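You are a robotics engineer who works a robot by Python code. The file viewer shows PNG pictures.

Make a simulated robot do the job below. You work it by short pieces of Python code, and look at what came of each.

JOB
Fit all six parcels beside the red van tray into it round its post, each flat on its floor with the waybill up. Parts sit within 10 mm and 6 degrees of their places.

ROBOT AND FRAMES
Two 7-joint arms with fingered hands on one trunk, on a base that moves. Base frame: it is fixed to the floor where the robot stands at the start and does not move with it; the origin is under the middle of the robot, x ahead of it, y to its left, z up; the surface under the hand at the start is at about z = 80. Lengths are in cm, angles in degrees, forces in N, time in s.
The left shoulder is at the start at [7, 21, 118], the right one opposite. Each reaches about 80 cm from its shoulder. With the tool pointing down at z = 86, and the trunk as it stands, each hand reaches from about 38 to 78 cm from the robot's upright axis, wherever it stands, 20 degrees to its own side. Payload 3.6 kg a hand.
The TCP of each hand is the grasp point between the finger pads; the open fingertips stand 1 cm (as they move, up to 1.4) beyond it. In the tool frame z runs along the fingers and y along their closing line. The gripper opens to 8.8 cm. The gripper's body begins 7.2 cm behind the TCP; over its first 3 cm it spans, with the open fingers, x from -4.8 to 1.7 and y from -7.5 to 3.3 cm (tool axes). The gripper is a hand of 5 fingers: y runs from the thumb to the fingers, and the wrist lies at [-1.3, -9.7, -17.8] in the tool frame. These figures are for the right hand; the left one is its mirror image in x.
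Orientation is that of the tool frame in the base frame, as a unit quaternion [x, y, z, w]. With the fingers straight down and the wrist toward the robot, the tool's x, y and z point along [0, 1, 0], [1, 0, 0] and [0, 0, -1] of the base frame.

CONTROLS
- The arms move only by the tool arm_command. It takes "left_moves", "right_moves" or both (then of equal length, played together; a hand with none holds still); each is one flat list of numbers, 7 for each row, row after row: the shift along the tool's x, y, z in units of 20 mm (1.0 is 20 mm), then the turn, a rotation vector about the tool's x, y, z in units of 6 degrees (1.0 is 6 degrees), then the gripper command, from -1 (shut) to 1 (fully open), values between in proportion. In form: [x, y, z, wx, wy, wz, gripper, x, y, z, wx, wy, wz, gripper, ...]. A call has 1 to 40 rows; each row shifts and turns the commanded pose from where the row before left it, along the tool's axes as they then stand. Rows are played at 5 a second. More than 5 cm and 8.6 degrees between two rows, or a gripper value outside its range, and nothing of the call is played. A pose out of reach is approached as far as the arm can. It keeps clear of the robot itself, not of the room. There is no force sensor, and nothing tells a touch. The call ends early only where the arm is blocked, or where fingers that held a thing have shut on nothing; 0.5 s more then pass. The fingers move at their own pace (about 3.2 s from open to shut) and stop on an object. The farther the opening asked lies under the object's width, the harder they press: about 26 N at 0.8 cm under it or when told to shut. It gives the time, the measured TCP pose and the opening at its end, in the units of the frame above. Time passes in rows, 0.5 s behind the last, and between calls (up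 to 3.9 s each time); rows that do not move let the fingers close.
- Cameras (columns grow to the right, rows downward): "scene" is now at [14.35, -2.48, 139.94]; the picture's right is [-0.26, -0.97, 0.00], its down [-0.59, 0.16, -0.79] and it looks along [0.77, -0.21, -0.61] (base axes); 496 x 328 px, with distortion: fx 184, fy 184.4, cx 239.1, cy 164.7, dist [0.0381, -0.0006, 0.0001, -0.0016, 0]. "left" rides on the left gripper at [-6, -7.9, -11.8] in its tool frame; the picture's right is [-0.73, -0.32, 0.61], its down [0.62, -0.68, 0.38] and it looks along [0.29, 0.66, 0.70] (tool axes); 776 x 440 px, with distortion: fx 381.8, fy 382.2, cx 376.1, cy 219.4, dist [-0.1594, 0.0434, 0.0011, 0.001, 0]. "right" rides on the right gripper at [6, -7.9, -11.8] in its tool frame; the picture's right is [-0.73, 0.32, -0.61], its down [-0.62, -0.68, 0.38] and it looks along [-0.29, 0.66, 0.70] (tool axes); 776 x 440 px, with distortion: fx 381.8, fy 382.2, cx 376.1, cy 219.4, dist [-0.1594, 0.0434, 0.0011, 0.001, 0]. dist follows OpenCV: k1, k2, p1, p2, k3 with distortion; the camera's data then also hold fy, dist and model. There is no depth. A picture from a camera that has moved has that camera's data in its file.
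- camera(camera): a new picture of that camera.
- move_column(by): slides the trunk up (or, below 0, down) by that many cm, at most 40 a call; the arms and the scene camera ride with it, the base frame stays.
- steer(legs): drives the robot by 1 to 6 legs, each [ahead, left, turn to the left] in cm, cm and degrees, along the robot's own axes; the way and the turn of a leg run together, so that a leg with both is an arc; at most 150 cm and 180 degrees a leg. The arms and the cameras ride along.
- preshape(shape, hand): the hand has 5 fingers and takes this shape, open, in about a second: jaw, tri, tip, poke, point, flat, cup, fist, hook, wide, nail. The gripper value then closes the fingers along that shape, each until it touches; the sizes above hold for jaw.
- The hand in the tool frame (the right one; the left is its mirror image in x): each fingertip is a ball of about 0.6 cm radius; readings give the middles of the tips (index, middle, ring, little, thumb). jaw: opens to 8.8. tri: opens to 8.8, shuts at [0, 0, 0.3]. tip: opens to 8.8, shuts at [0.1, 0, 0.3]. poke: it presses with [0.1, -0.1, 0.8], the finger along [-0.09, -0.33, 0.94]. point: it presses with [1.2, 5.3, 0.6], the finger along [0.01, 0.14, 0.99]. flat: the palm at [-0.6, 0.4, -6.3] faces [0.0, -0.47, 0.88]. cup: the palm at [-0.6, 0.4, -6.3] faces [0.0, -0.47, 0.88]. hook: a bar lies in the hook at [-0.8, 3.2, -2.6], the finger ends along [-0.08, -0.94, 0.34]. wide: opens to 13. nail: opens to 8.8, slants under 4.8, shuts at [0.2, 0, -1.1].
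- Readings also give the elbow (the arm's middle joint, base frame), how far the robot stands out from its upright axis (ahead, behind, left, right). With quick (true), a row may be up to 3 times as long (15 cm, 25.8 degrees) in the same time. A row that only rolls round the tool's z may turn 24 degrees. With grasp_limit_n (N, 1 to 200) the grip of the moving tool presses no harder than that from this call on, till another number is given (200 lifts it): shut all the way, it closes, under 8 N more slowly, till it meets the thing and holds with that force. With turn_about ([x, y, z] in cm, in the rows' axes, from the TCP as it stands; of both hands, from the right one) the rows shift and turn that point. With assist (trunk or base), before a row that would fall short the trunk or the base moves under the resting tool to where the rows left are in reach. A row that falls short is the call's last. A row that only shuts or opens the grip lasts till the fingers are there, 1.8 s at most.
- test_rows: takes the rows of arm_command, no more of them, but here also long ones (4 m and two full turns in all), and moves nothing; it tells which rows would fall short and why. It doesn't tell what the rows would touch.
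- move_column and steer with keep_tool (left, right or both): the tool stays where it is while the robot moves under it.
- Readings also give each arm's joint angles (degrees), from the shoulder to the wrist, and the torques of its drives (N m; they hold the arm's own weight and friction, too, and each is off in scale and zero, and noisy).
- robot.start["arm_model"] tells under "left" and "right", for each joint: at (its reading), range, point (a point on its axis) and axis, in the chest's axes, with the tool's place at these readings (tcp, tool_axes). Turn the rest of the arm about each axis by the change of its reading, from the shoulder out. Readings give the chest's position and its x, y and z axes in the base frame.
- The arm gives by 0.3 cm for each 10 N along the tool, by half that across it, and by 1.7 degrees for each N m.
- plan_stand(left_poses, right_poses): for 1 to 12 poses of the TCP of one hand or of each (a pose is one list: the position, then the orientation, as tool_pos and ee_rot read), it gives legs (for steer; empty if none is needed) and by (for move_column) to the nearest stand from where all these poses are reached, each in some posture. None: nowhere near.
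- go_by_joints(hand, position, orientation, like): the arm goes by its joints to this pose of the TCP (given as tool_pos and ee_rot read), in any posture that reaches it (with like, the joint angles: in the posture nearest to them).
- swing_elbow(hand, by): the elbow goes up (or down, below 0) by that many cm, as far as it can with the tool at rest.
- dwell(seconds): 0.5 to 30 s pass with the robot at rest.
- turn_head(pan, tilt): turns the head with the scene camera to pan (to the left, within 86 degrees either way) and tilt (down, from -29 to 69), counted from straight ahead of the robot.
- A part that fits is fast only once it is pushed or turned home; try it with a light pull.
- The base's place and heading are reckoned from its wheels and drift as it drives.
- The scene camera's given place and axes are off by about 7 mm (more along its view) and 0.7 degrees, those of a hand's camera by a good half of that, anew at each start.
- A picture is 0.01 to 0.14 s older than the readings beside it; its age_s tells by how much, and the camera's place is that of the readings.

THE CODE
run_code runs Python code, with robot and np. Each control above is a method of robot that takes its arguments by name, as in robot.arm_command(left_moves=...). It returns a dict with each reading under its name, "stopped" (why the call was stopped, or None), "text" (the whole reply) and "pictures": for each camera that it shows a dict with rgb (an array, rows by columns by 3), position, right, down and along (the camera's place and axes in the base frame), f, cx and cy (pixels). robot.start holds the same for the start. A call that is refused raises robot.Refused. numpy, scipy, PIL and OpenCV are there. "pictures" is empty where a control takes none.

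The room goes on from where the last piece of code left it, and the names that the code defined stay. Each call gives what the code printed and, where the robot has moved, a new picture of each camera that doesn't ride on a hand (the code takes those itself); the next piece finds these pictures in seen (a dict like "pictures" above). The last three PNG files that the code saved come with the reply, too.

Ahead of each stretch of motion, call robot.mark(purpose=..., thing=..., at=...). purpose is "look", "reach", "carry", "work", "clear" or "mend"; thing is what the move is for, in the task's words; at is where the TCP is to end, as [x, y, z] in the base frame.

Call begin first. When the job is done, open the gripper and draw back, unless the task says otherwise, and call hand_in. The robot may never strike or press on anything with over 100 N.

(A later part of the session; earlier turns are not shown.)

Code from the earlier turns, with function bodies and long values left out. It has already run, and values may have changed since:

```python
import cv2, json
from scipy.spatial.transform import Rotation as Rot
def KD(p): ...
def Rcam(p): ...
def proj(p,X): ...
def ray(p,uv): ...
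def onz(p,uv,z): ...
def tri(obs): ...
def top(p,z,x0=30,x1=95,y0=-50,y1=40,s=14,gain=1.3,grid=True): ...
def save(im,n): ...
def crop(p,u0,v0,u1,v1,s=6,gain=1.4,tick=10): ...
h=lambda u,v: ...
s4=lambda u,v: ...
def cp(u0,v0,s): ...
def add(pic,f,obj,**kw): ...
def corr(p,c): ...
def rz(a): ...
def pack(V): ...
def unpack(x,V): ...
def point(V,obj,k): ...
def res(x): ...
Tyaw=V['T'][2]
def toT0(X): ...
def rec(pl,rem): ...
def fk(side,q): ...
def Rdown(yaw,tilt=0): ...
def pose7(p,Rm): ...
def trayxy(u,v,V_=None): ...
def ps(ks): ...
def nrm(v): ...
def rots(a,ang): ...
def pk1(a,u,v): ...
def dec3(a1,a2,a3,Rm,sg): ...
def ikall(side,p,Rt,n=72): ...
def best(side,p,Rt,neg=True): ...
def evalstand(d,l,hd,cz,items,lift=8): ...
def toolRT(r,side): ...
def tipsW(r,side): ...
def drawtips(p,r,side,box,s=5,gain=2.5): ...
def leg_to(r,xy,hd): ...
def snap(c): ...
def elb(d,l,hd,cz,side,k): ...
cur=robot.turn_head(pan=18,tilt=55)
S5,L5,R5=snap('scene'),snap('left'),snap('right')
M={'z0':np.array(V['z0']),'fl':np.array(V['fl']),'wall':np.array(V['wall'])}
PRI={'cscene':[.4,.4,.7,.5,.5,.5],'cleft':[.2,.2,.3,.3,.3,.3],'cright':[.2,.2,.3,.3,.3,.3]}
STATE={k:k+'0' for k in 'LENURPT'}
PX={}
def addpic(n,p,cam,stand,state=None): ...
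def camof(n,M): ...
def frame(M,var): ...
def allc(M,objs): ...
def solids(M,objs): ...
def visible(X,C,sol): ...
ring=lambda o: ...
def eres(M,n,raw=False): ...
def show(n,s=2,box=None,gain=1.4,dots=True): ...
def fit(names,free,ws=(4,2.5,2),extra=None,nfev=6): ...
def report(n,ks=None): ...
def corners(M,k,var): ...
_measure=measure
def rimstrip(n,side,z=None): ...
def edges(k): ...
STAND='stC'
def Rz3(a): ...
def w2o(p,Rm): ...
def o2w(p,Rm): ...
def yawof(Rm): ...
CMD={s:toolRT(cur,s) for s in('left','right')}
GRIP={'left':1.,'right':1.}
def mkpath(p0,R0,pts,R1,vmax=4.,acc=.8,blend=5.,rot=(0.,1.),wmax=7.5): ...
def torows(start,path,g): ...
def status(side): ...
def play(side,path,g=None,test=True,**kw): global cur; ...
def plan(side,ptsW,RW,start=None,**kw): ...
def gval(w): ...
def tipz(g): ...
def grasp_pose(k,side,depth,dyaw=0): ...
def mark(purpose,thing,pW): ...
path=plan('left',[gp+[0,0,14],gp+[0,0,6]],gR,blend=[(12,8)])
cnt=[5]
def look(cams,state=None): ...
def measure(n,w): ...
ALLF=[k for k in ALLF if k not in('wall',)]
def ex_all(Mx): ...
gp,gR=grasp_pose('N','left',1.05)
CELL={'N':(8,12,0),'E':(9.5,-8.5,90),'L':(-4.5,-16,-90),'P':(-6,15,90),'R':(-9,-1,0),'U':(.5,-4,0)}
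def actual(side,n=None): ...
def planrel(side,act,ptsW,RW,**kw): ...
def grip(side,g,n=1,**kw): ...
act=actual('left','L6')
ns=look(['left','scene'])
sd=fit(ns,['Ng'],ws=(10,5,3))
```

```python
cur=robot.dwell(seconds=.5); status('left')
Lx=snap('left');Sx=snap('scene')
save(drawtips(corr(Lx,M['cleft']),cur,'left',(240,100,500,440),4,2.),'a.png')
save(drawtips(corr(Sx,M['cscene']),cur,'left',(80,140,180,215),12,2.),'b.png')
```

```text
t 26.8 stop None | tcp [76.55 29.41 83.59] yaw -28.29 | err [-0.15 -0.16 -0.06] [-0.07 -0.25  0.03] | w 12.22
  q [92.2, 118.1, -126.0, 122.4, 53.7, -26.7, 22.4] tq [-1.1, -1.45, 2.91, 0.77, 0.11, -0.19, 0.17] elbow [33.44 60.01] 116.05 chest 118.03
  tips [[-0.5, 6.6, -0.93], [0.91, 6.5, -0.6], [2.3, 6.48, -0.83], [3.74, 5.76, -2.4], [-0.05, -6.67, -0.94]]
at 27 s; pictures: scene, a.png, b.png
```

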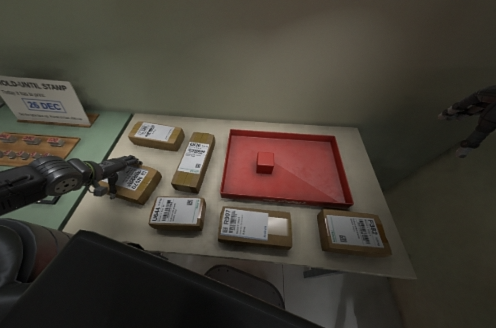

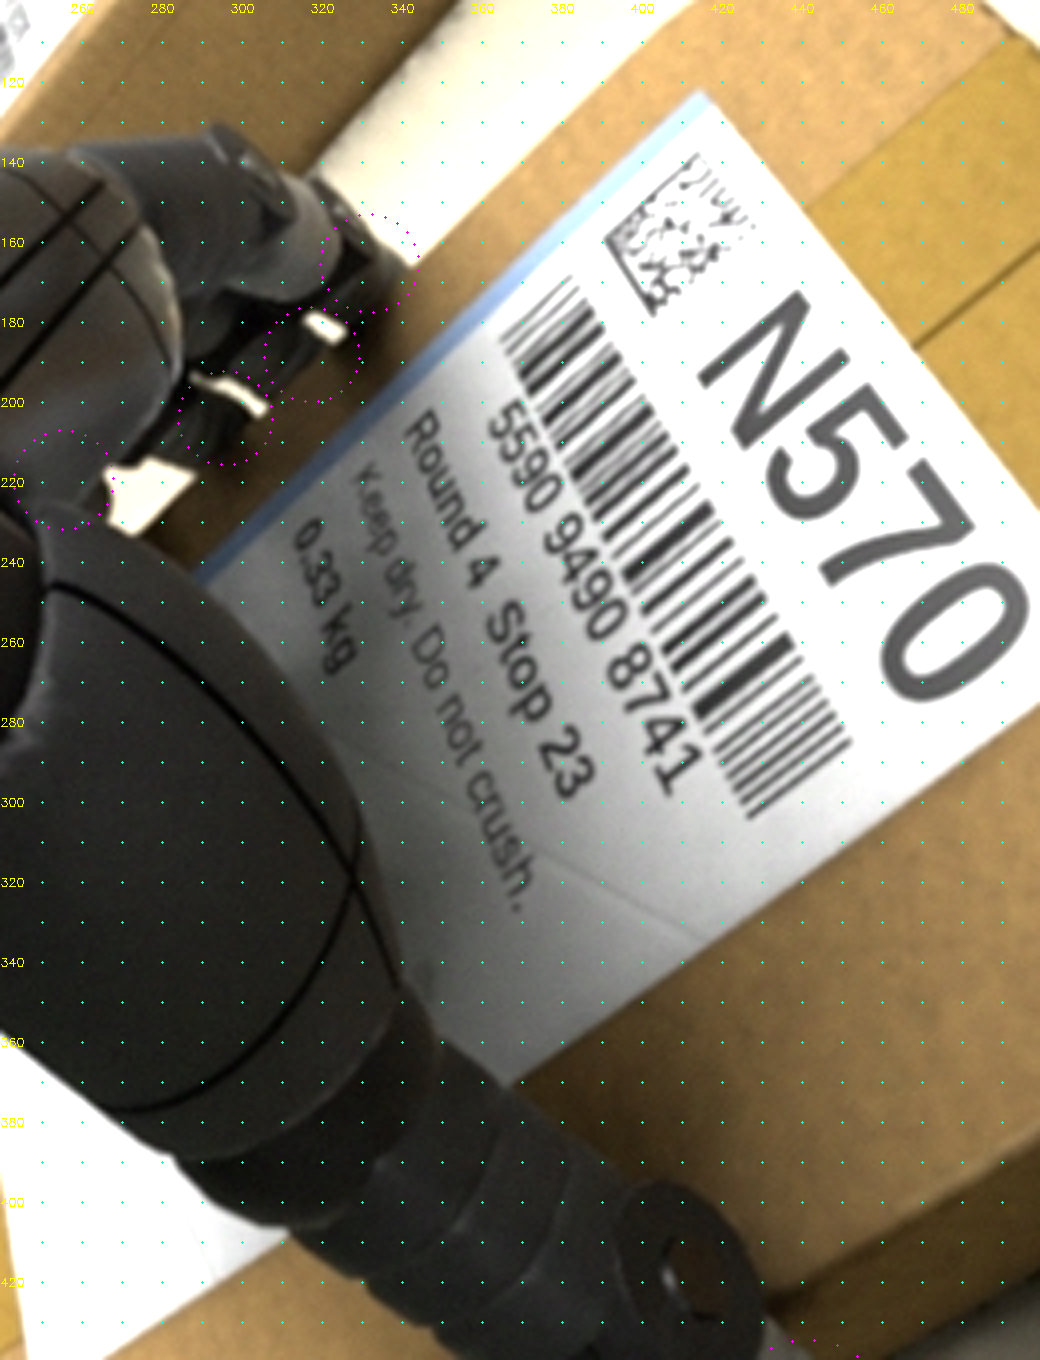

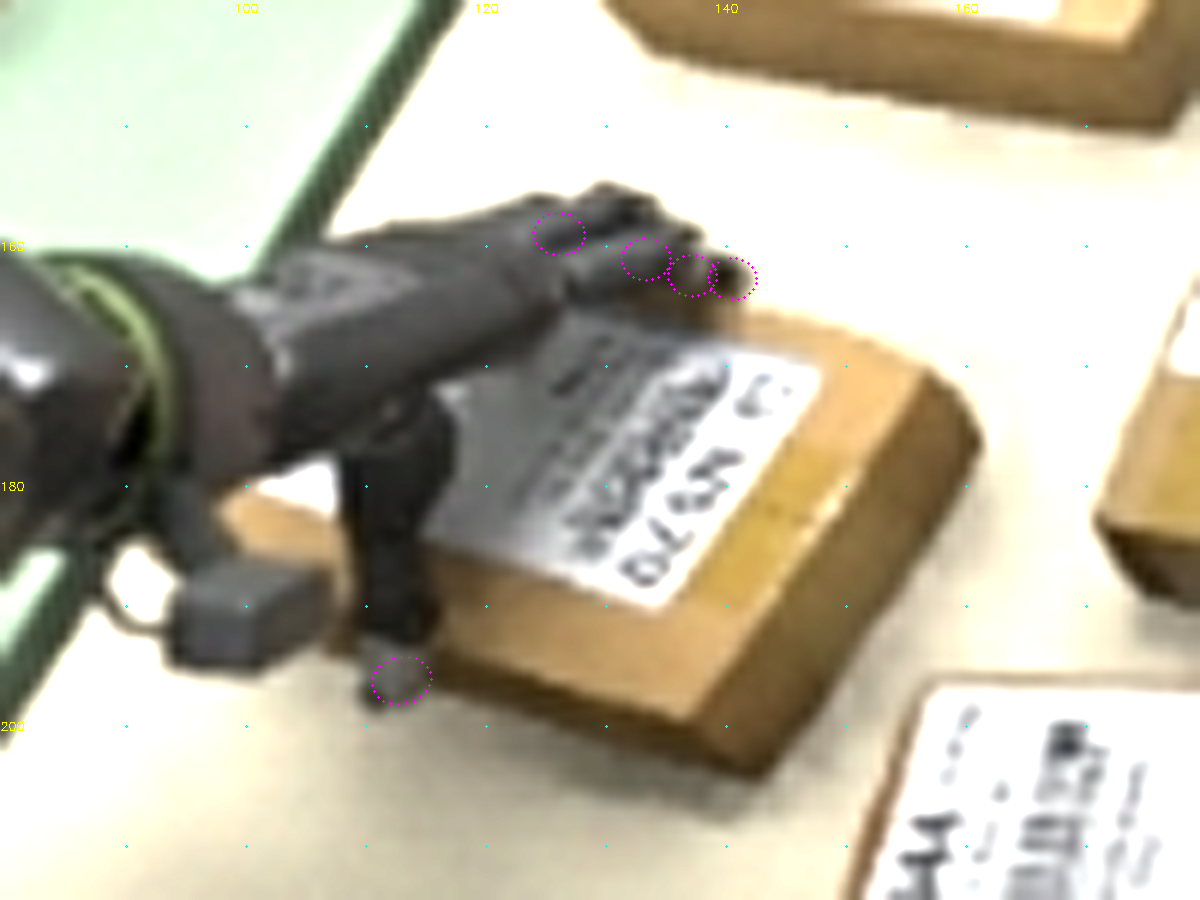

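```python
def cellW(k,dx=0,dy=0,dz=0):
    o,Rm=frame(M,STATE['T']); return o+Rm@[CELL[k][0]+dx,CELL[k][1]+dy,M['fl'][0]+dz],Rm@Rz3(CELL[k][2])
mark('carry','parcel N570',cellW('N',dz=3.6)[0])
p,Rm=CMD['left']
play('left',mkpath(p,Rm,[p+[0,0,2]],Rm,vmax=.7,acc=.35),test=False)
def held(side,k,guess,cams=None,ws=(12,6,3,2),more=()):
    ns=look(cams or [side,'scene']); var=k+'h'+str(cnt[0]); M[var]=np.r_[guess[0],Rot.from_matrix(guess[1]).as_euler('xyz',degrees=True)]
    for n in ns: PX[n]['objs'][k]=var
    g0=M[var].copy()
    sd=fit(ns,[var]+list(more),ws=ws,extra=lambda Mx:(Mx[var]-g0)/[1,1,1,5,5,5])
    return ns,var,inhand(side,k,ns[0],sd[var])
def inhand(side,k,n,sd=None):
    var=PX[n]['objs'][k];a=actual(side,n);o,Rm=frame(M,var);rel=(a[1].T@(o-a[0]),a[1].T@Rm)
    oT,RT=frame(M,STATE['T']);c=cellW(k)
    print(var,M[var],'sd',sd,'\n  top centre in tool',rel[0]+rel[1][:,2]*M['sh'+k][2],'up in tool (deg)',np.degrees(rel[1][:2,2]),'yaw rel %.2f'%(M[var][5]-yawof(a[1])),'j',M['j'+n])
    print('  from its cell (far,left,up)',RT.T@(o-c[0]),'rot',np.degrees(Rot.from_matrix(RT.T@Rm@c[1].T@RT).as_rotvec()))
    return rel
o,Rm=frame(M,'Ng')
ns,var,rel=held('left','N',(o+[0,0,1.8],Rm))
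save(show(ns[0]),'a.png');save(show(ns[1],6,(40,100,240,240)),'b.png')
```

```text
t 28.5 stop None | tcp [76.63 29.55 85.85] yaw -28.29 | err [-0.07 -0.02  0.2 ] [ 0.23 -0.07  0.03] | w 10.06
  q [88.8, 119.3, -119.5, 124.5, 59.0, -29.3, 19.4] tq [-2.38, -0.95, 1.67, 0.7, 0.14, -0.38, 0.11] elbow [32.64 59.92] 116.87 chest 118.05
  tips [[-0.5, 5.29, -0.15], [0.9, 5.37, -0.02], [2.27, 6.0, -0.65], [3.62, 5.03, -1.75], [0.03, -4.49, 0.1]]
Nh8 [ 76.34  30.03  80.86  -0.33  -7.57 -28.06] sd [0.05 0.02 0.03 0.21 0.36 0.16] 
  top centre in tool [ 0.53 -1.18  0.33] up in tool (deg) [ 0.57 -7.82] yaw rel 0.19 j [ 0.08 -0.19 -0.04  0.03  0.1  -0.14]
  from its cell (far,left,up) [-20.41  40.04   0.19] rot [ -1.16  -7.5  -12.61]
at 28 s; pictures: scene, a.png, b.png
```

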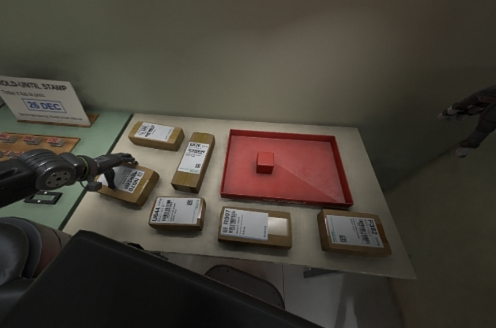

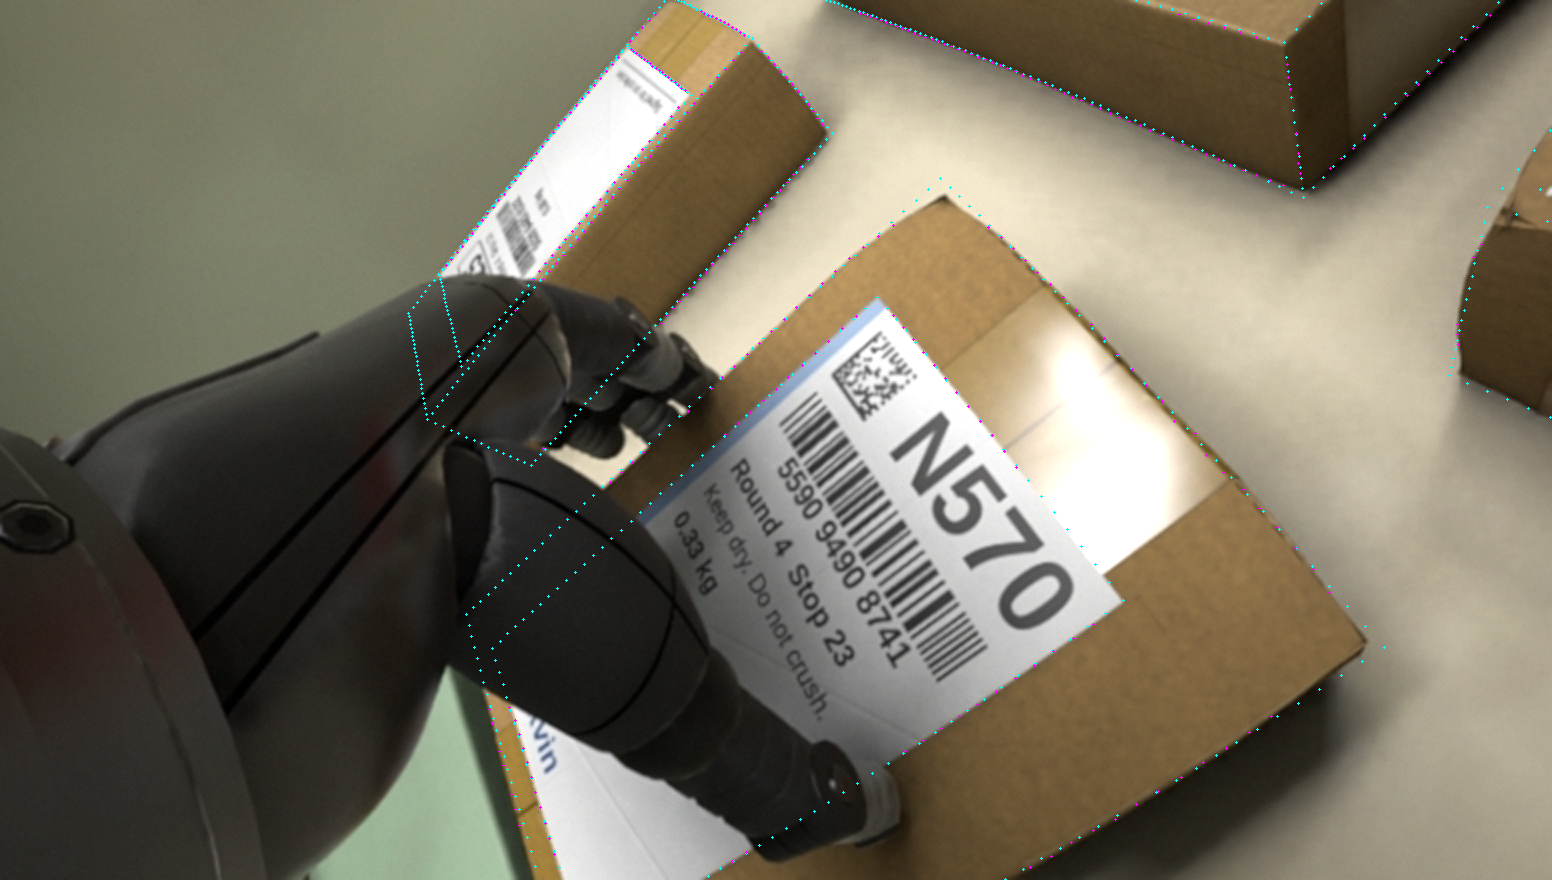

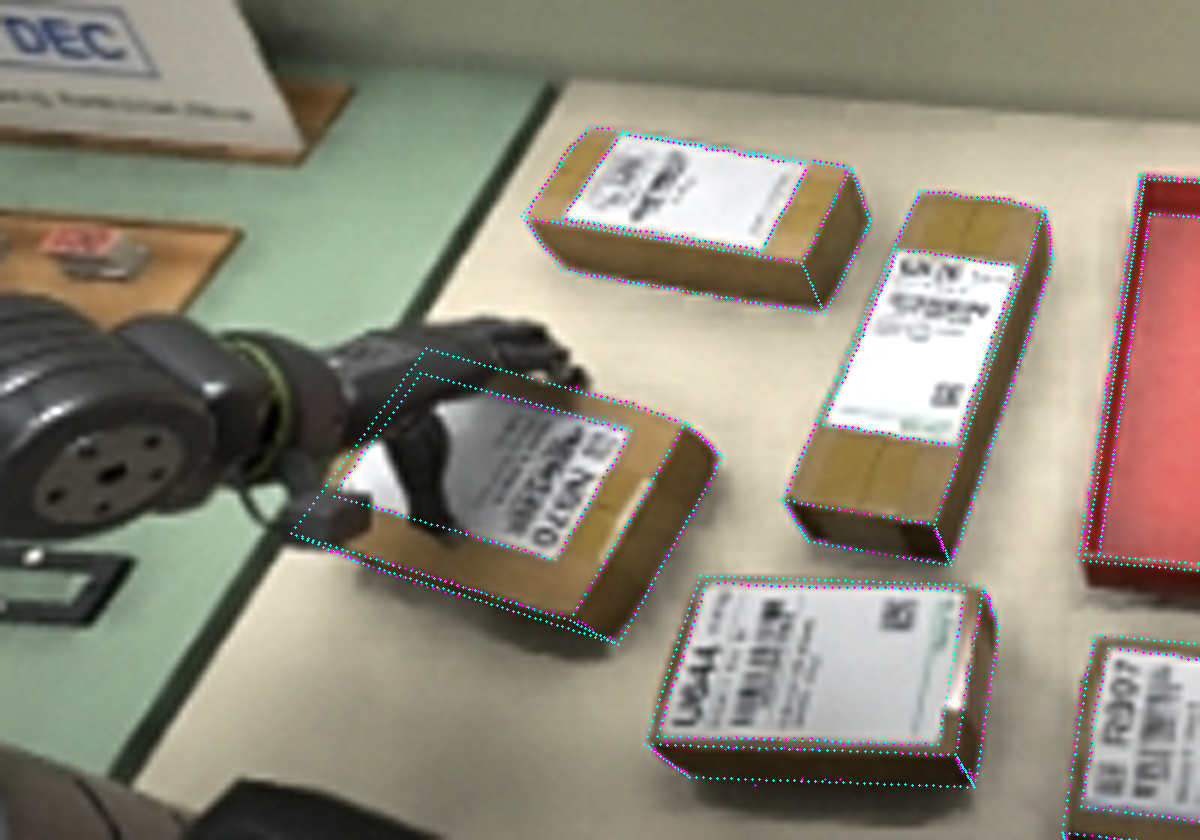

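```python
def plane(q,a,b):
    d=ray(q,[a,b]); n=nrm(np.cross(d[0],d[1])); return n,n@q['position']
a7=actual('left','L7'); qL=camof('L7',M); qS=camof('S7',M)
n1,d1=plane(qL,(335,378),(438,455)); n2,d2=plane(qS,(112.5,177),(112.3,196))
dirn=a7[1].T@nrm(np.cross(n1,n2)); print('thumb axis in tool',dirn,np.degrees(np.arctan(dirn[1]/dirn[2])))
for nm,uv in [('mcp',(305,360)),('ip',(402,427)),('tip',(438,455)),('cmc',(240,280))]:
    d=ray(qL,uv)[0]; X=qL['position']+d*(d2-n2@qL['position'])/(n2@d); print(nm,a7[1].T@(X-a7[0]))
def wrench(side,q,dt):
    p,Rm,pts,axs=fk(side,q); J=np.c_[np.cross(axs,(p-pts)/100),axs]
    w=1/np.array([.4,.4,.3,.3,.08,.08,.08]); A=np.r_[J*w[:,None],np.diag([1/3,1/3,1/20,1/.5,1/.5,1/.2])]
    x=np.linalg.lstsq(A,np.r_[-np.array(dt)*w,np.zeros(6)],rcond=None)[0]; return Rm.T@x[:3],Rm.T@x[3:]
print(wrench('left',[92.2,118.1,-126.0,122.4,53.7,-26.7,22.4],[-1.41,.87,-1.07,-.29,.18,-.65,-.07]))
print(wrench('left',cur['left_joint angles'],[-2.33,.75,-2.5,-.38,.16,-.84,-.12]))
Lx=snap('left');Sx=snap('scene')
save(crop(Lx,200,100,560,440,3,2.2),'a.png')
save(np.hstack([crop(PX['S6']['p'],80,130,150,200,10,2.5),crop(Sx,80,140,150,210,10,2.5)]),'b.png')
save(crop(S5,425,75,496,170,10,3),'c.png')
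```

```text
thumb axis in tool [ 0.45  0.83 -0.32] -69.13005711029287
mcp [ 1.77 -2.83 -3.09]
ip [-0.6  -5.97 -2.94]
tip [-0.94 -6.86 -2.39]
cmc [ 0.11 -2.06 -6.59]
(array([-0.26,  3.07, -0.15]), array([-0.19,  0.11, -0.07]))
(array([ 0.37,  3.09, -5.17]), array([ 0.1 ,  0.05, -0.08]))
at 28 s; pictures: a.png, b.png, c.png
```

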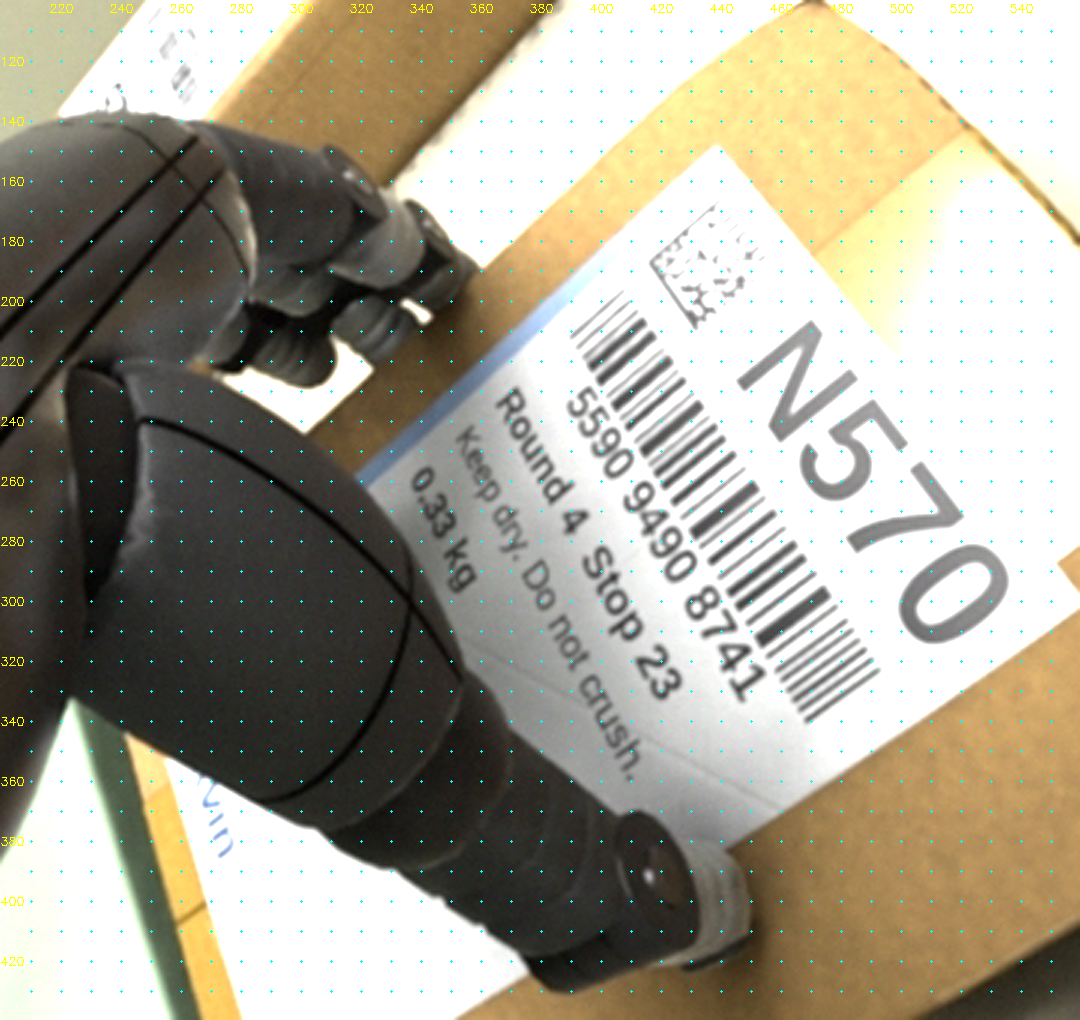

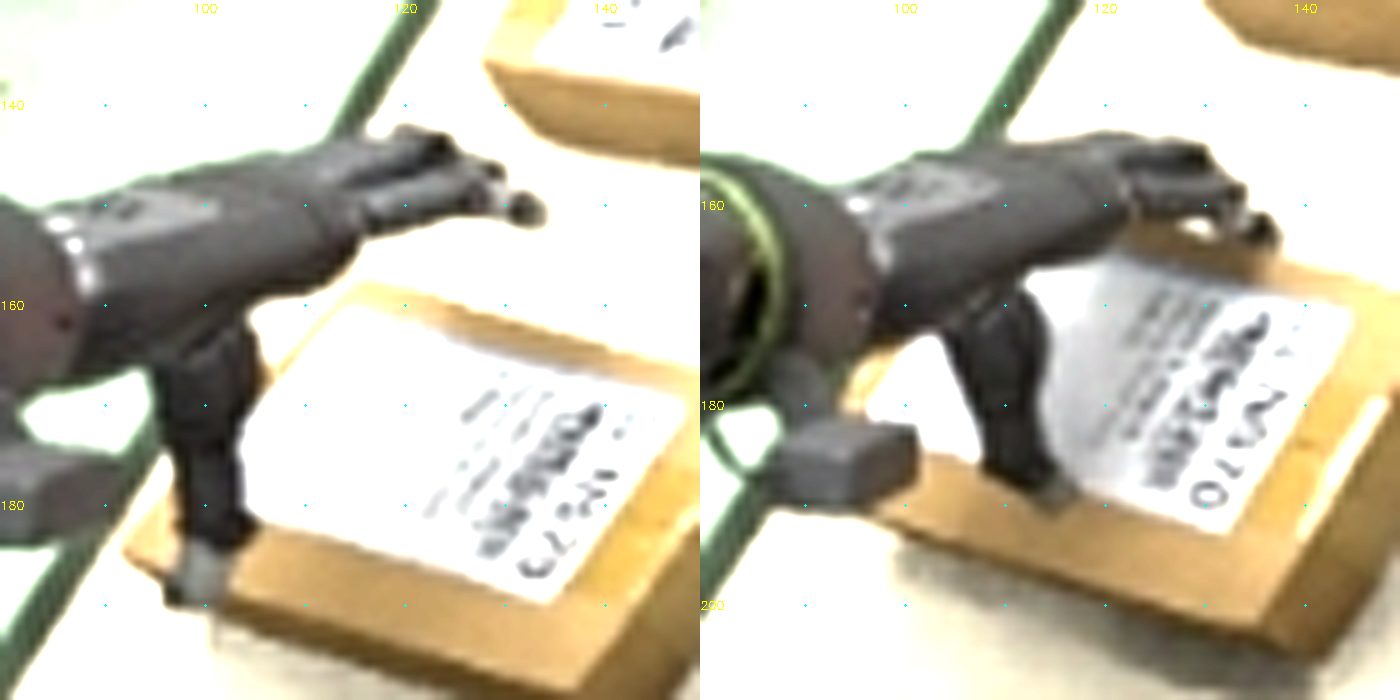

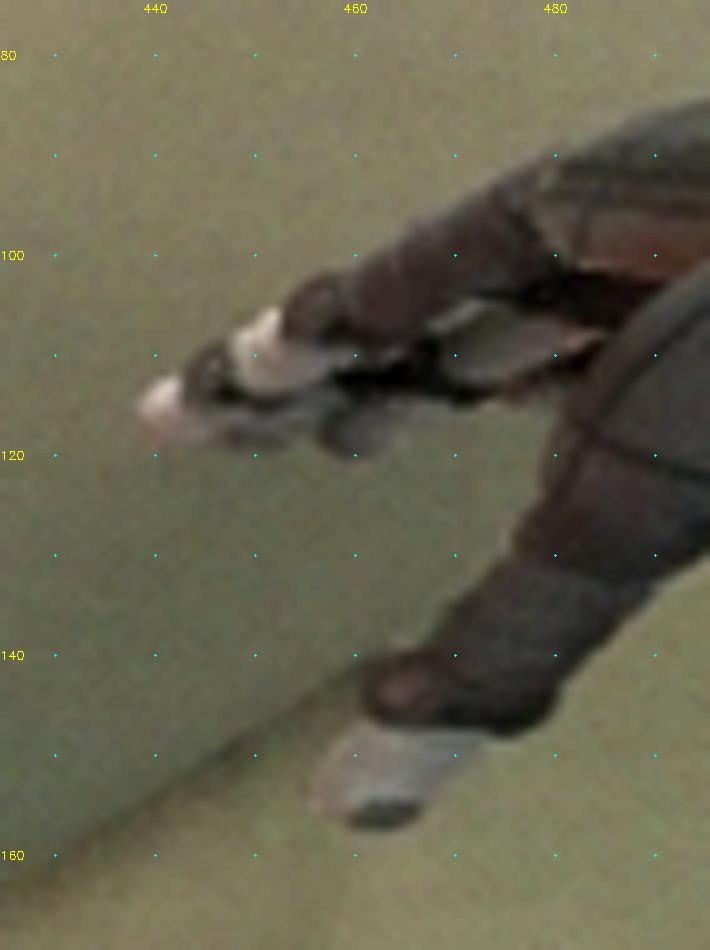

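```python
p,Rm=CMD['left']
robot.mark(purpose="mend",thing="parcel N570",at=[float(v) for v in p+[0,0,5]])
path=[(p+[0,0,-.3],Rm),(p+[0,0,-.6],Rm),(p+[0,0,-.7],Rm),(p+[0,0,-.6],Rm)]+mkpath(p+[0,0,-.6],Rm,[p+[0,0,5]],Rm,vmax=2,acc=.6)
play('left',path,[.6,.7,.85]+[1.]*(len(path)-3),test=False)
M['N1']=np.array([76.34,30.03,-28.1]); STATE['N']='N1'
ns=look(['left','scene']); fit(ns,['N1'],ws=(8,4,2)); print(M['N1'],M['j'+ns[0]])
save(show(ns[0]),'a.png')
LEAN=16; 
def twohand(o,Rm,gap=0.,depth=1.0,k='N',up=0.):
    # tool poses for holding parcel (origin o, axes Rm) by its two end faces between index and thumb sides
    s=M['sh'+k];out={}
    for side,sg in(('left',1),('right',-1)):
        Rl=Rz3(sg*2.8)@Rot.from_euler('x',-sg*LEAN,degrees=True).as_matrix()@Rdown(0)
        idx=Rl@[-sg*.5,3.05,.72];th=Rl@[0,-3.15,.5];mid=(idx+th)/2
        c=np.array([0,sg*(s[1]/2+.62+gap),s[2]-depth+up])
        out[side]=(o+Rm@(c-mid),Rm@Rl)
    return out
def marg(st,side,pW,RW):
    d,l,hd,cz=st; Q=Rz3(-(Tyaw+hd)); b=np.r_[rz(Tyaw)@[d,l],cz]; m,q,E=best(side,Q@(pW-b),Q@RW)
    return m,q,(None if E is None else np.r_[toT0(Q.T@E+b),E[2]+cz])
pk=twohand(*frame(M,'N1')); pl=twohand(*cellW('N')); print(pk,pl)
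for side in pl: print('place',side,marg((26,10.8,-14.6,118),side,*pl[side]))
for st in [(26,11,15),(26,11,20),(26,11,25),(26,11,30),(26,11,35),(24,20,10),(24,20,20),(24,25,10),(24,30,0),(24,35,0),(24,35,-8),(24,40,-14.6),(22,45,-14.6),(22,20,15)]:
    print(st,[np.round([marg(st+(118,),s_,pk[s_][0]+[0,0,dz],pk[s_][1])[0] for dz in(0,8)]) for s_ in pk],marg(st+(118,),'right',*pk['right'])[1])
```

```text
t 31.1 stop None | tcp [76.58 29.59 90.48] yaw -28.19 | err [-0.12  0.02 -0.17] [ 0.03 -0.19  0.13] | w 12.94
  q [86.2, 123.0, -108.7, 128.6, 68.5, -35.3, 13.9] tq [-0.84, -0.75, 4.54, 0.44, 0.07, 0.36, 0.17] elbow [30.71 59.73] 118.49 chest 118.19
  tips [[-0.58, 7.05, -1.22], [0.87, 7.0, -1.13], [2.27, 7.11, -1.36], [3.74, 6.47, -3.09], [0.02, -7.1, -1.41]]
[ 75.96  30.29 -28.23] [ 0.11  0.02 -0.01 -0.01  0.01 -0.09]
{'left': (array([80.34, 38.39, 84.42]), array([[ 0.41,  0.9 , -0.12],
       [ 0.87, -0.43, -0.25],
       [-0.28,  0.  , -0.96]])), 'right': (array([71.63, 22.16, 84.42]), array([[ 0.5 ,  0.86,  0.14],
       [ 0.82, -0.52,  0.24],
       [ 0.28,  0.  , -0.96]]))} {'left': (array([87.83, -5.13, 84.93]), array([[ 0.21,  0.98, -0.06],
       [ 0.94, -0.22, -0.27],
       [-0.28,  0.  , -0.96]])), 'right': (array([ 82.92, -22.89,  84.93]), array([[ 0.3 ,  0.95,  0.09],
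       [ 0.91, -0.31,  0.26],
       [ 0.28,  0.  , -0.96]]))}
place left (np.float64(34.61361028590994), array([  79.69,   54.57, -106.95,  102.59,   36.24,  -46.39,   98.18]), array([ 62.64,  47.19, 113.65]))
place right (np.float64(37.42891540109116), array([ 76.14,  14.43, -99.73,  71.89,  53.51, -40.53,  69.32]), array([ 54.44, -23.33, 110.35]))
(26, 11, 15) [array([45., 39.]), array([1., 1.])] [  86.97  -22.11 -120.2    78.97   55.87  -80.3   149.9 ]
(26, 11, 20) [array([44., 39.]), array([2., 3.])] [  91.39  -18.78 -123.87   83.7    59.92  -78.55  155.76]
(26, 11, 25) [array([42., 37.]), array([5., 6.])] [  95.82  -15.97 -128.05   88.36   63.77  -76.11  161.62]
(26, 11, 30) [array([40., 36.]), array([5., 8.])] [ 100.19  -13.75 -132.7    92.96   67.3   -73.01  167.43]
(26, 11, 35) [array([38., 34.]), array([1., 5.])] [  96.36   -4.64 -128.73   97.48   62.08  -79.83  168.38]
(24, 20, 10) [array([45., 39.]), array([7., 8.])] [  96.68  -16.35 -127.52   96.53   55.81  -73.51  158.94]
(24, 20, 20) [array([46., 40.]), array([3., 6.])] [ 101.27   -9.81 -132.75  104.58   57.85  -72.83  168.75]
(24, 25, 10) [array([38., 32.]), array([6., 8.])] [ 101.44  -12.07 -132.11  107.4    53.16  -71.48  166.41]
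(24, 30, 0) [array([26., 19.]), array([ 9., 11.])] [ 101.48  -13.24 -131.73  109.68   48.06  -69.34  162.95]
(24, 35, 0) [array([22., 15.]), array([8., 9.])] [ 101.31   -4.77 -133.91  118.04   41.36  -71.23  164.32]
(24, 35, -8) [array([18., 10.]), array([11., 14.])] [ 101.41  -11.79 -132.01  112.42   42.61  -67.05  159.49]
(24, 40, -14.6) [array([11.,  3.]), array([14., 17.])] [ 101.36   -8.65 -132.8   114.81   37.23  -64.08  155.66]
(22, 45, -14.6) [array([13.,  5.]), array([16., 19.])] [  97.15    4.95 -130.98  116.6    31.46  -63.51  145.71]
(22, 20, 15) [array([47., 40.]), array([ 9., 11.])] [ 100.86  -13.11 -132.41   98.37   58.26  -68.94  162.6 ]
at 31 s; pictures: scene, a.png
```

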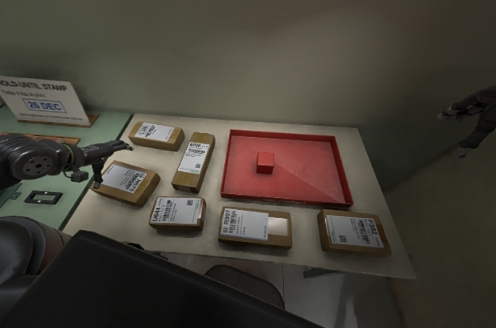

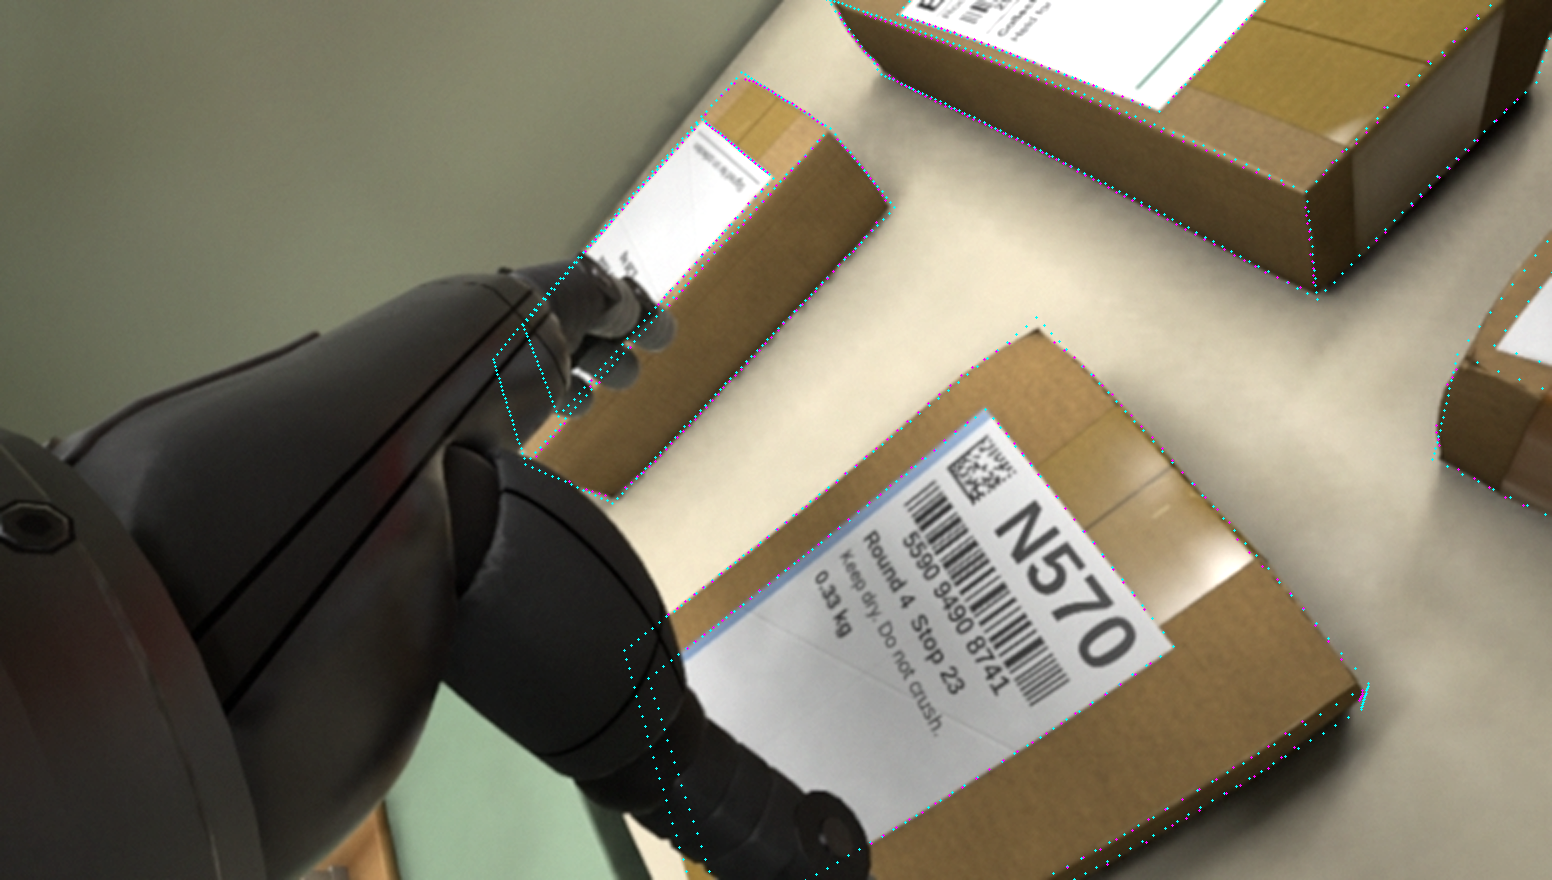

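```python
def tm(st,side,pW,RW,dzs=(0,7)): return min(marg(st,side,pW+[0,0,dz],RW)[0] for dz in dzs)
OPT={'E':[('left',-90,0),('right',90,0)],'L':[('left',0,-90),('right',0,90)],'P':[('right',0,90)],'R':[('right',0,0),('left',0,0)],'U':[('left',0,0),('right',0,0)]}
def optm(st,k):
    return [(round(tm(st,s_,*grasp_pose(k,s_,1,a))),round(tm(st,s_,cellW(k,dz=4)[0],Rdown(Tyaw+b)))) for s_,a,b in OPT[k]]
RES=[]
for d in (16,19,22,25,27):
  for l in (20,24,28,32,36):
    for hd in (-25,-18,-12,-6,0,6):
      st=(d,l,hd,118); RES.append((st,[round(tm(st,s_,*x[s_])) for x in(pk,pl) for s_ in pk],optm(st,'E'),optm(st,'L')))
for r_ in sorted(RES,key=lambda r:-min(r[1]))[:8]: print(r_)
print()
for r_ in sorted(RES,key=lambda r:-min(r[1]+[max(min(o) for o in r[i]) for i in(2,3)]))[:5]: print(r_)
print()
for r_ in sorted(RES,key=lambda r:-min(r[1]+[max(min(o) for o in r[2])]))[:5]: print(r_)
print()
for r_ in sorted(RES,key=lambda r:-min(r[1][:2]))[:5]: print(r_)
```

```text
((22, 36, -6, 118), [15, 14, 16, 34], [(36, -99), (33, -5)], [(31, -99), (-99, -99)])
((19, 28, 0, 118), [32, 13, 16, 41], [(26, -99), (34, 23)], [(37, -99), (-99, -99)])
((19, 32, -6, 118), [25, 13, 19, 26], [(31, -99), (30, -99)], [(35, -99), (-99, -99)])
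((22, 32, -6, 118), [19, 12, 25, 40], [(35, -99), (35, 19)], [(33, -99), (-99, -99)])
((22, 36, -12, 118), [12, 14, 27, 23], [(36, -99), (30, -99)], [(30, -99), (-99, -99)])
((16, 28, -6, 118), [35, 12, 14, 11], [(25, -99), (7, -99)], [(37, -99), (-99, -99)])
((19, 24, 6, 118), [41, 12, 11, 43], [(21, -99), (37, 39)], [(35, -99), (-99, -1)])
((22, 32, 0, 118), [22, 11, 14, 44], [(32, -99), (37, 30)], [(34, -99), (-99, -99)])

((27, 28, 6, 118), [20, 2, 20, 44], [(35, -99), (38, 38)], [(34, -99), (6, 5)])
((25, 28, 6, 118), [24, 5, 17, 44], [(33, -99), (38, 38)], [(36, -99), (-2, 3)])
((27, 32, 6, 118), [16, 2, 12, 45], [(35, -99), (37, 38)], [(32, -99), (15, -2)])
((27, 32, 0, 118), [12, 4, 21, 45], [(36, -99), (38, 39)], [(31, -99), (5, -5)])
((25, 32, 6, 118), [20, 3, 8, 44], [(32, -99), (38, 42)], [(33, -99), (13, -7)])

((19, 28, 0, 118), [32, 13, 16, 41], [(26, -99), (34, 23)], [(37, -99), (-99, -99)])
((22, 32, -6, 118), [19, 12, 25, 40], [(35, -99), (35, 19)], [(33, -99), (-99, -99)])
((19, 24, 6, 118), [41, 12, 11, 43], [(21, -99), (37, 39)], [(35, -99), (-99, -1)])
((22, 32, 0, 118), [22, 11, 14, 44], [(32, -99), (37, 30)], [(34, -99), (-99, -99)])
((22, 28, 0, 118), [26, 10, 23, 44], [(31, -99), (38, 38)], [(35, -99), (-99, -99)])

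((16, 36, -6, 118), [28, 18, -99, -99], [(19, -99), (19, -99)], [(35, -99), (-99, -99)])
((16, 32, 0, 118), [35, 17, -99, 20], [(7, -99), (28, -99)], [(30, -99), (-99, -99)])
((16, 36, -12, 118), [24, 17, -99, -99], [(29, -99), (-99, -99)], [(34, -99), (-99, -99)])
((16, 36, 0, 118), [32, 17, -99, 7], [(-99, -99), (27, -99)], [(27, -99), (-99, -99)])
((16, 32, -6, 118), [31, 16, -99, -99], [(25, -99), (15, -99)], [(37, -99), (-99, -99)])
at 31 s; pictures: none, as the robot has not moved
```

```python
st=(20,29,-1,118); print([round(tm(st,s_,*x[s_])) for x in(pk,pl) for s_ in pk],{k:optm(st,k) for k in 'ELPRU'})
l1=leg_to(cur,rz(Tyaw)@st[:2],Tyaw+st[2]-.6); print(l1)
mark('reach','parcel N570',pk['right'][0])
cur=robot.steer(legs=[l1],keep_tool='left'); print(cur['text'])
M['stD']=M['stC'].copy(); PRI['stD']=[2,2,2]; STAND='stD'
CMD={s:toolRT(cur,s) for s in('left','right')}
ns=look(['left','scene','right']); fit(ns,['stD'],ws=(8,4,2)); print(M['stD'],[M['j'+n] for n in ns])
save(show(ns[1],3),'a.png'); save(show(ns[2]),'b.png')
```

```text
[29, 13, 18, 43] {'E': [(29, -99), (35, 25)], 'L': [(36, -99), (-99, -99)], 'P': [(28, 30)], 'R': [(-99, 28), (-4, -99)], 'U': [(10, -99), (9, 37)]}
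[-8.54732038570397, 17.219486174782176, 13.04018400064598]
t: 35.8
left_tool_pos: [77.28, 29.54, 90.44]
left_ee_rot: [0.86, 0.51, 0.001, -0.003]
left_width: 12.94
left_shape: wide
left_fingertips: [[-0.58, 7.05, -1.22], [0.87, 7.0, -1.13], [2.27, 7.11, -1.36], [3.74, 6.47, -3.09], [0.02, -7.1, -1.41]]
left_joint angles: [92.1, 64.9, -112.7, 128.0, 41.7, -54.9, 69.0]
left_joint torques: [8.64, -1.54, 4.45, 0.77, -0.39, 0.09, 0.25]
left_elbow: [62.22, 62.16, 117.26]
right_tool_pos: [66.61, -17.77, 111.69]
right_ee_rot: [0.802, 0.597, -0.001, -0.001]
right_width: 8.78
right_shape: jaw
right_fingertips: [[0.51, 4.89, 0.18], [-0.97, 5.02, 0.33], [-2.25, 4.99, -0.02], [-3.6, 4.81, -1.62], [-0.04, -5.03, 0.08]]
right_joint angles: [-19.7, 126.0, 26.0, 118.4, 91.4, -50.0, 53.0]
right_joint torques: [8.82, 6.49, 5.07, -1.89, -0.18, 0.14, 0.05]
right_elbow: [29.18, -24.65, 135.13]
trunk travel left (down, up): [-71.6, 22.4]
robot x, y, heading: [26.95, 23.07, -16.6]
stands out: [56.1, 26.7, 54.6, 53.0]
chest position: [27.28, 22.83, 118.07]
chest axes: [[0.958, -0.2869, -0.0024], [0.2869, 0.958, 0.0003], [0.0022, -0.001, 1.0]]
head pan, tilt: [18.0, 55.0]
[-0.32 -0.46  0.35] [array([ 0.06,  0.02,  0.04, -0.01,  0.  , -0.03]), array([ 0.03,  0.02,  0.02, -0.02, -0.03,  0.01]), array([-0.06, -0.01,  0.02, -0.02, -0.16,  0.16])]
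at 36 s; pictures: scene, a.png, b.png
```

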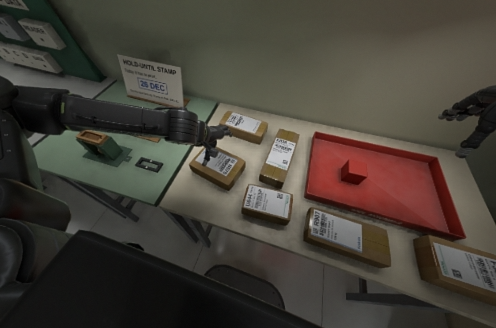

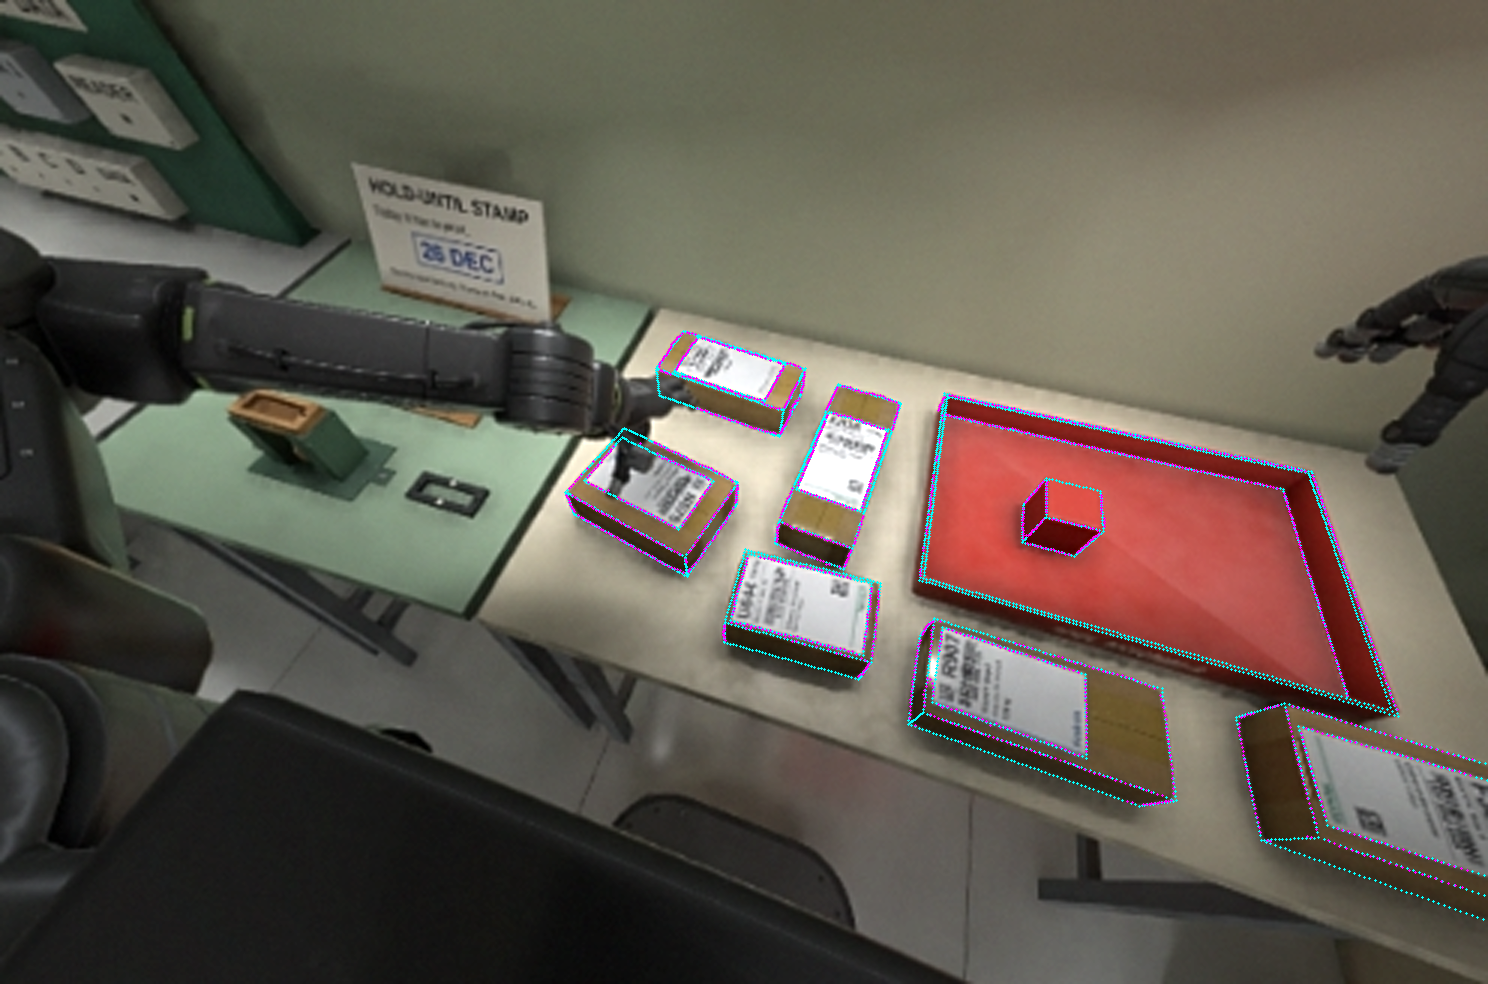

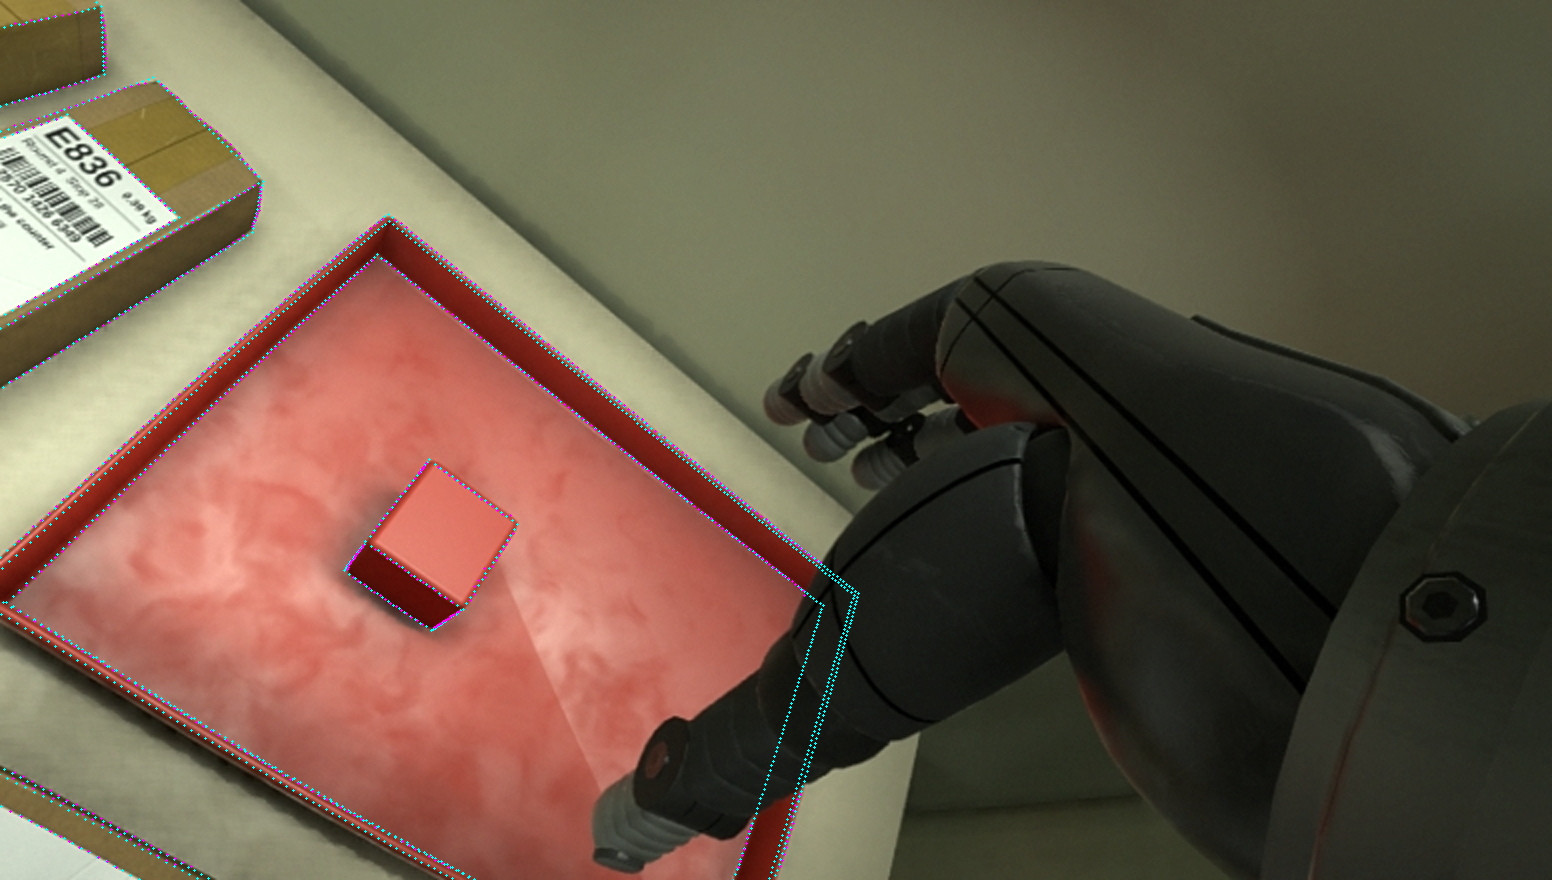

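```python
def twohand(o,Rm,gap=(0,0),depth=1.05,k='N',up=0.):
    s=M['sh'+k];out={}
    for side,sg,g,cx in(('left',1,gap[0],.2),('right',-1,gap[1],-.8)):
        Rl=Rz3(sg*2.8)@Rot.from_euler('x',-sg*LEAN,degrees=True).as_matrix()@Rdown(0)
        idx=Rl@[-sg*.5,3.05,.72];th=Rl@[0,-3.15,.5];mid=(idx+th)/2
        c=np.array([cx,sg*(s[1]/2+.62+g),s[2]-depth+up])
        out[side]=(o+Rm@(c-mid),Rm@Rl)
    return out
def resample(start,path,n):
    ps=np.array([start[0]]+[p for p,_ in path]);rs=Rot.from_matrix([start[1]]+[r for _,r in path])
    from scipy.spatial.transform import Slerp
    t=np.linspace(0,1,len(ps));u=np.arange(1,n+1)/n;Rr=Slerp(t,rs)(u).as_matrix()
    return [(np.array([np.interp(x,t,ps[:,j]) for j in range(3)]),Rr[i]) for i,x in enumerate(u)]
def play2(paths,g=None,test=True,**kw):
    global cur
    n=max(len(p) for p in paths.values()); paths={s:resample(CMD[s],p,n) for s,p in paths.items()}; g=dict(GRIP,**(g or {}))
    a={s+'_moves':torows(CMD[s],paths[s],g[s]) for s in paths}
    if test:
        tr=robot.test_rows(**a); print('test:',n,'rows;',tr['text'][:900])
        if test=='only' or 'every row is in reach' not in tr['text']: return tr
    cur=robot.arm_command(**a,**kw)
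    for s in paths:
        CMD[s]=paths[s][-1] if not cur['stopped'] else toolRT(cur,s); GRIP[s]=float(np.ravel(g[s])[-1]); status(s)
hov=twohand(*frame(M,'N1'),gap=(.7,.4),up=4.5)
paths={'left':plan('left',[hov['left'][0]+[0,0,1.5],hov['left'][0]],hov['left'][1]),'right':plan('right',[hov['right'][0]+[0,0,7],hov['right'][0]],hov['right'][1],blend=[(12,7)],vmax=3.5)}
tr=play2(paths,test='only')
```

```text
test: 19 rows; right hand would fall short: row 10, 11, 12, 13, 14, 15, 16, 17, 18 (row 10: joint 1, 2 at its end (1 is at the shoulder); short by 1.0 cm and 1.0 degrees; another posture of the arm reaches the last pose; with assist the robot looks for a place from which the rows are in reach)
left fingertips at the last pose, as now bent (base frame): [[87.6, 35.8, 90.3], [88.2, 37.0, 89.8], [88.9, 38.3, 89.7], [89.2, 40.3, 91.0], [75.1, 42.5, 90.3]]
right fingertips at the last pose, as now bent (base frame): [[75.5, 20.2, 89.0], [74.9, 19.0, 88.5], [74.2, 17.8, 88.4], [73.1, 16.4, 89.6], [66.8, 24.9, 88.9]]
at 36 s; pictures: scene
```

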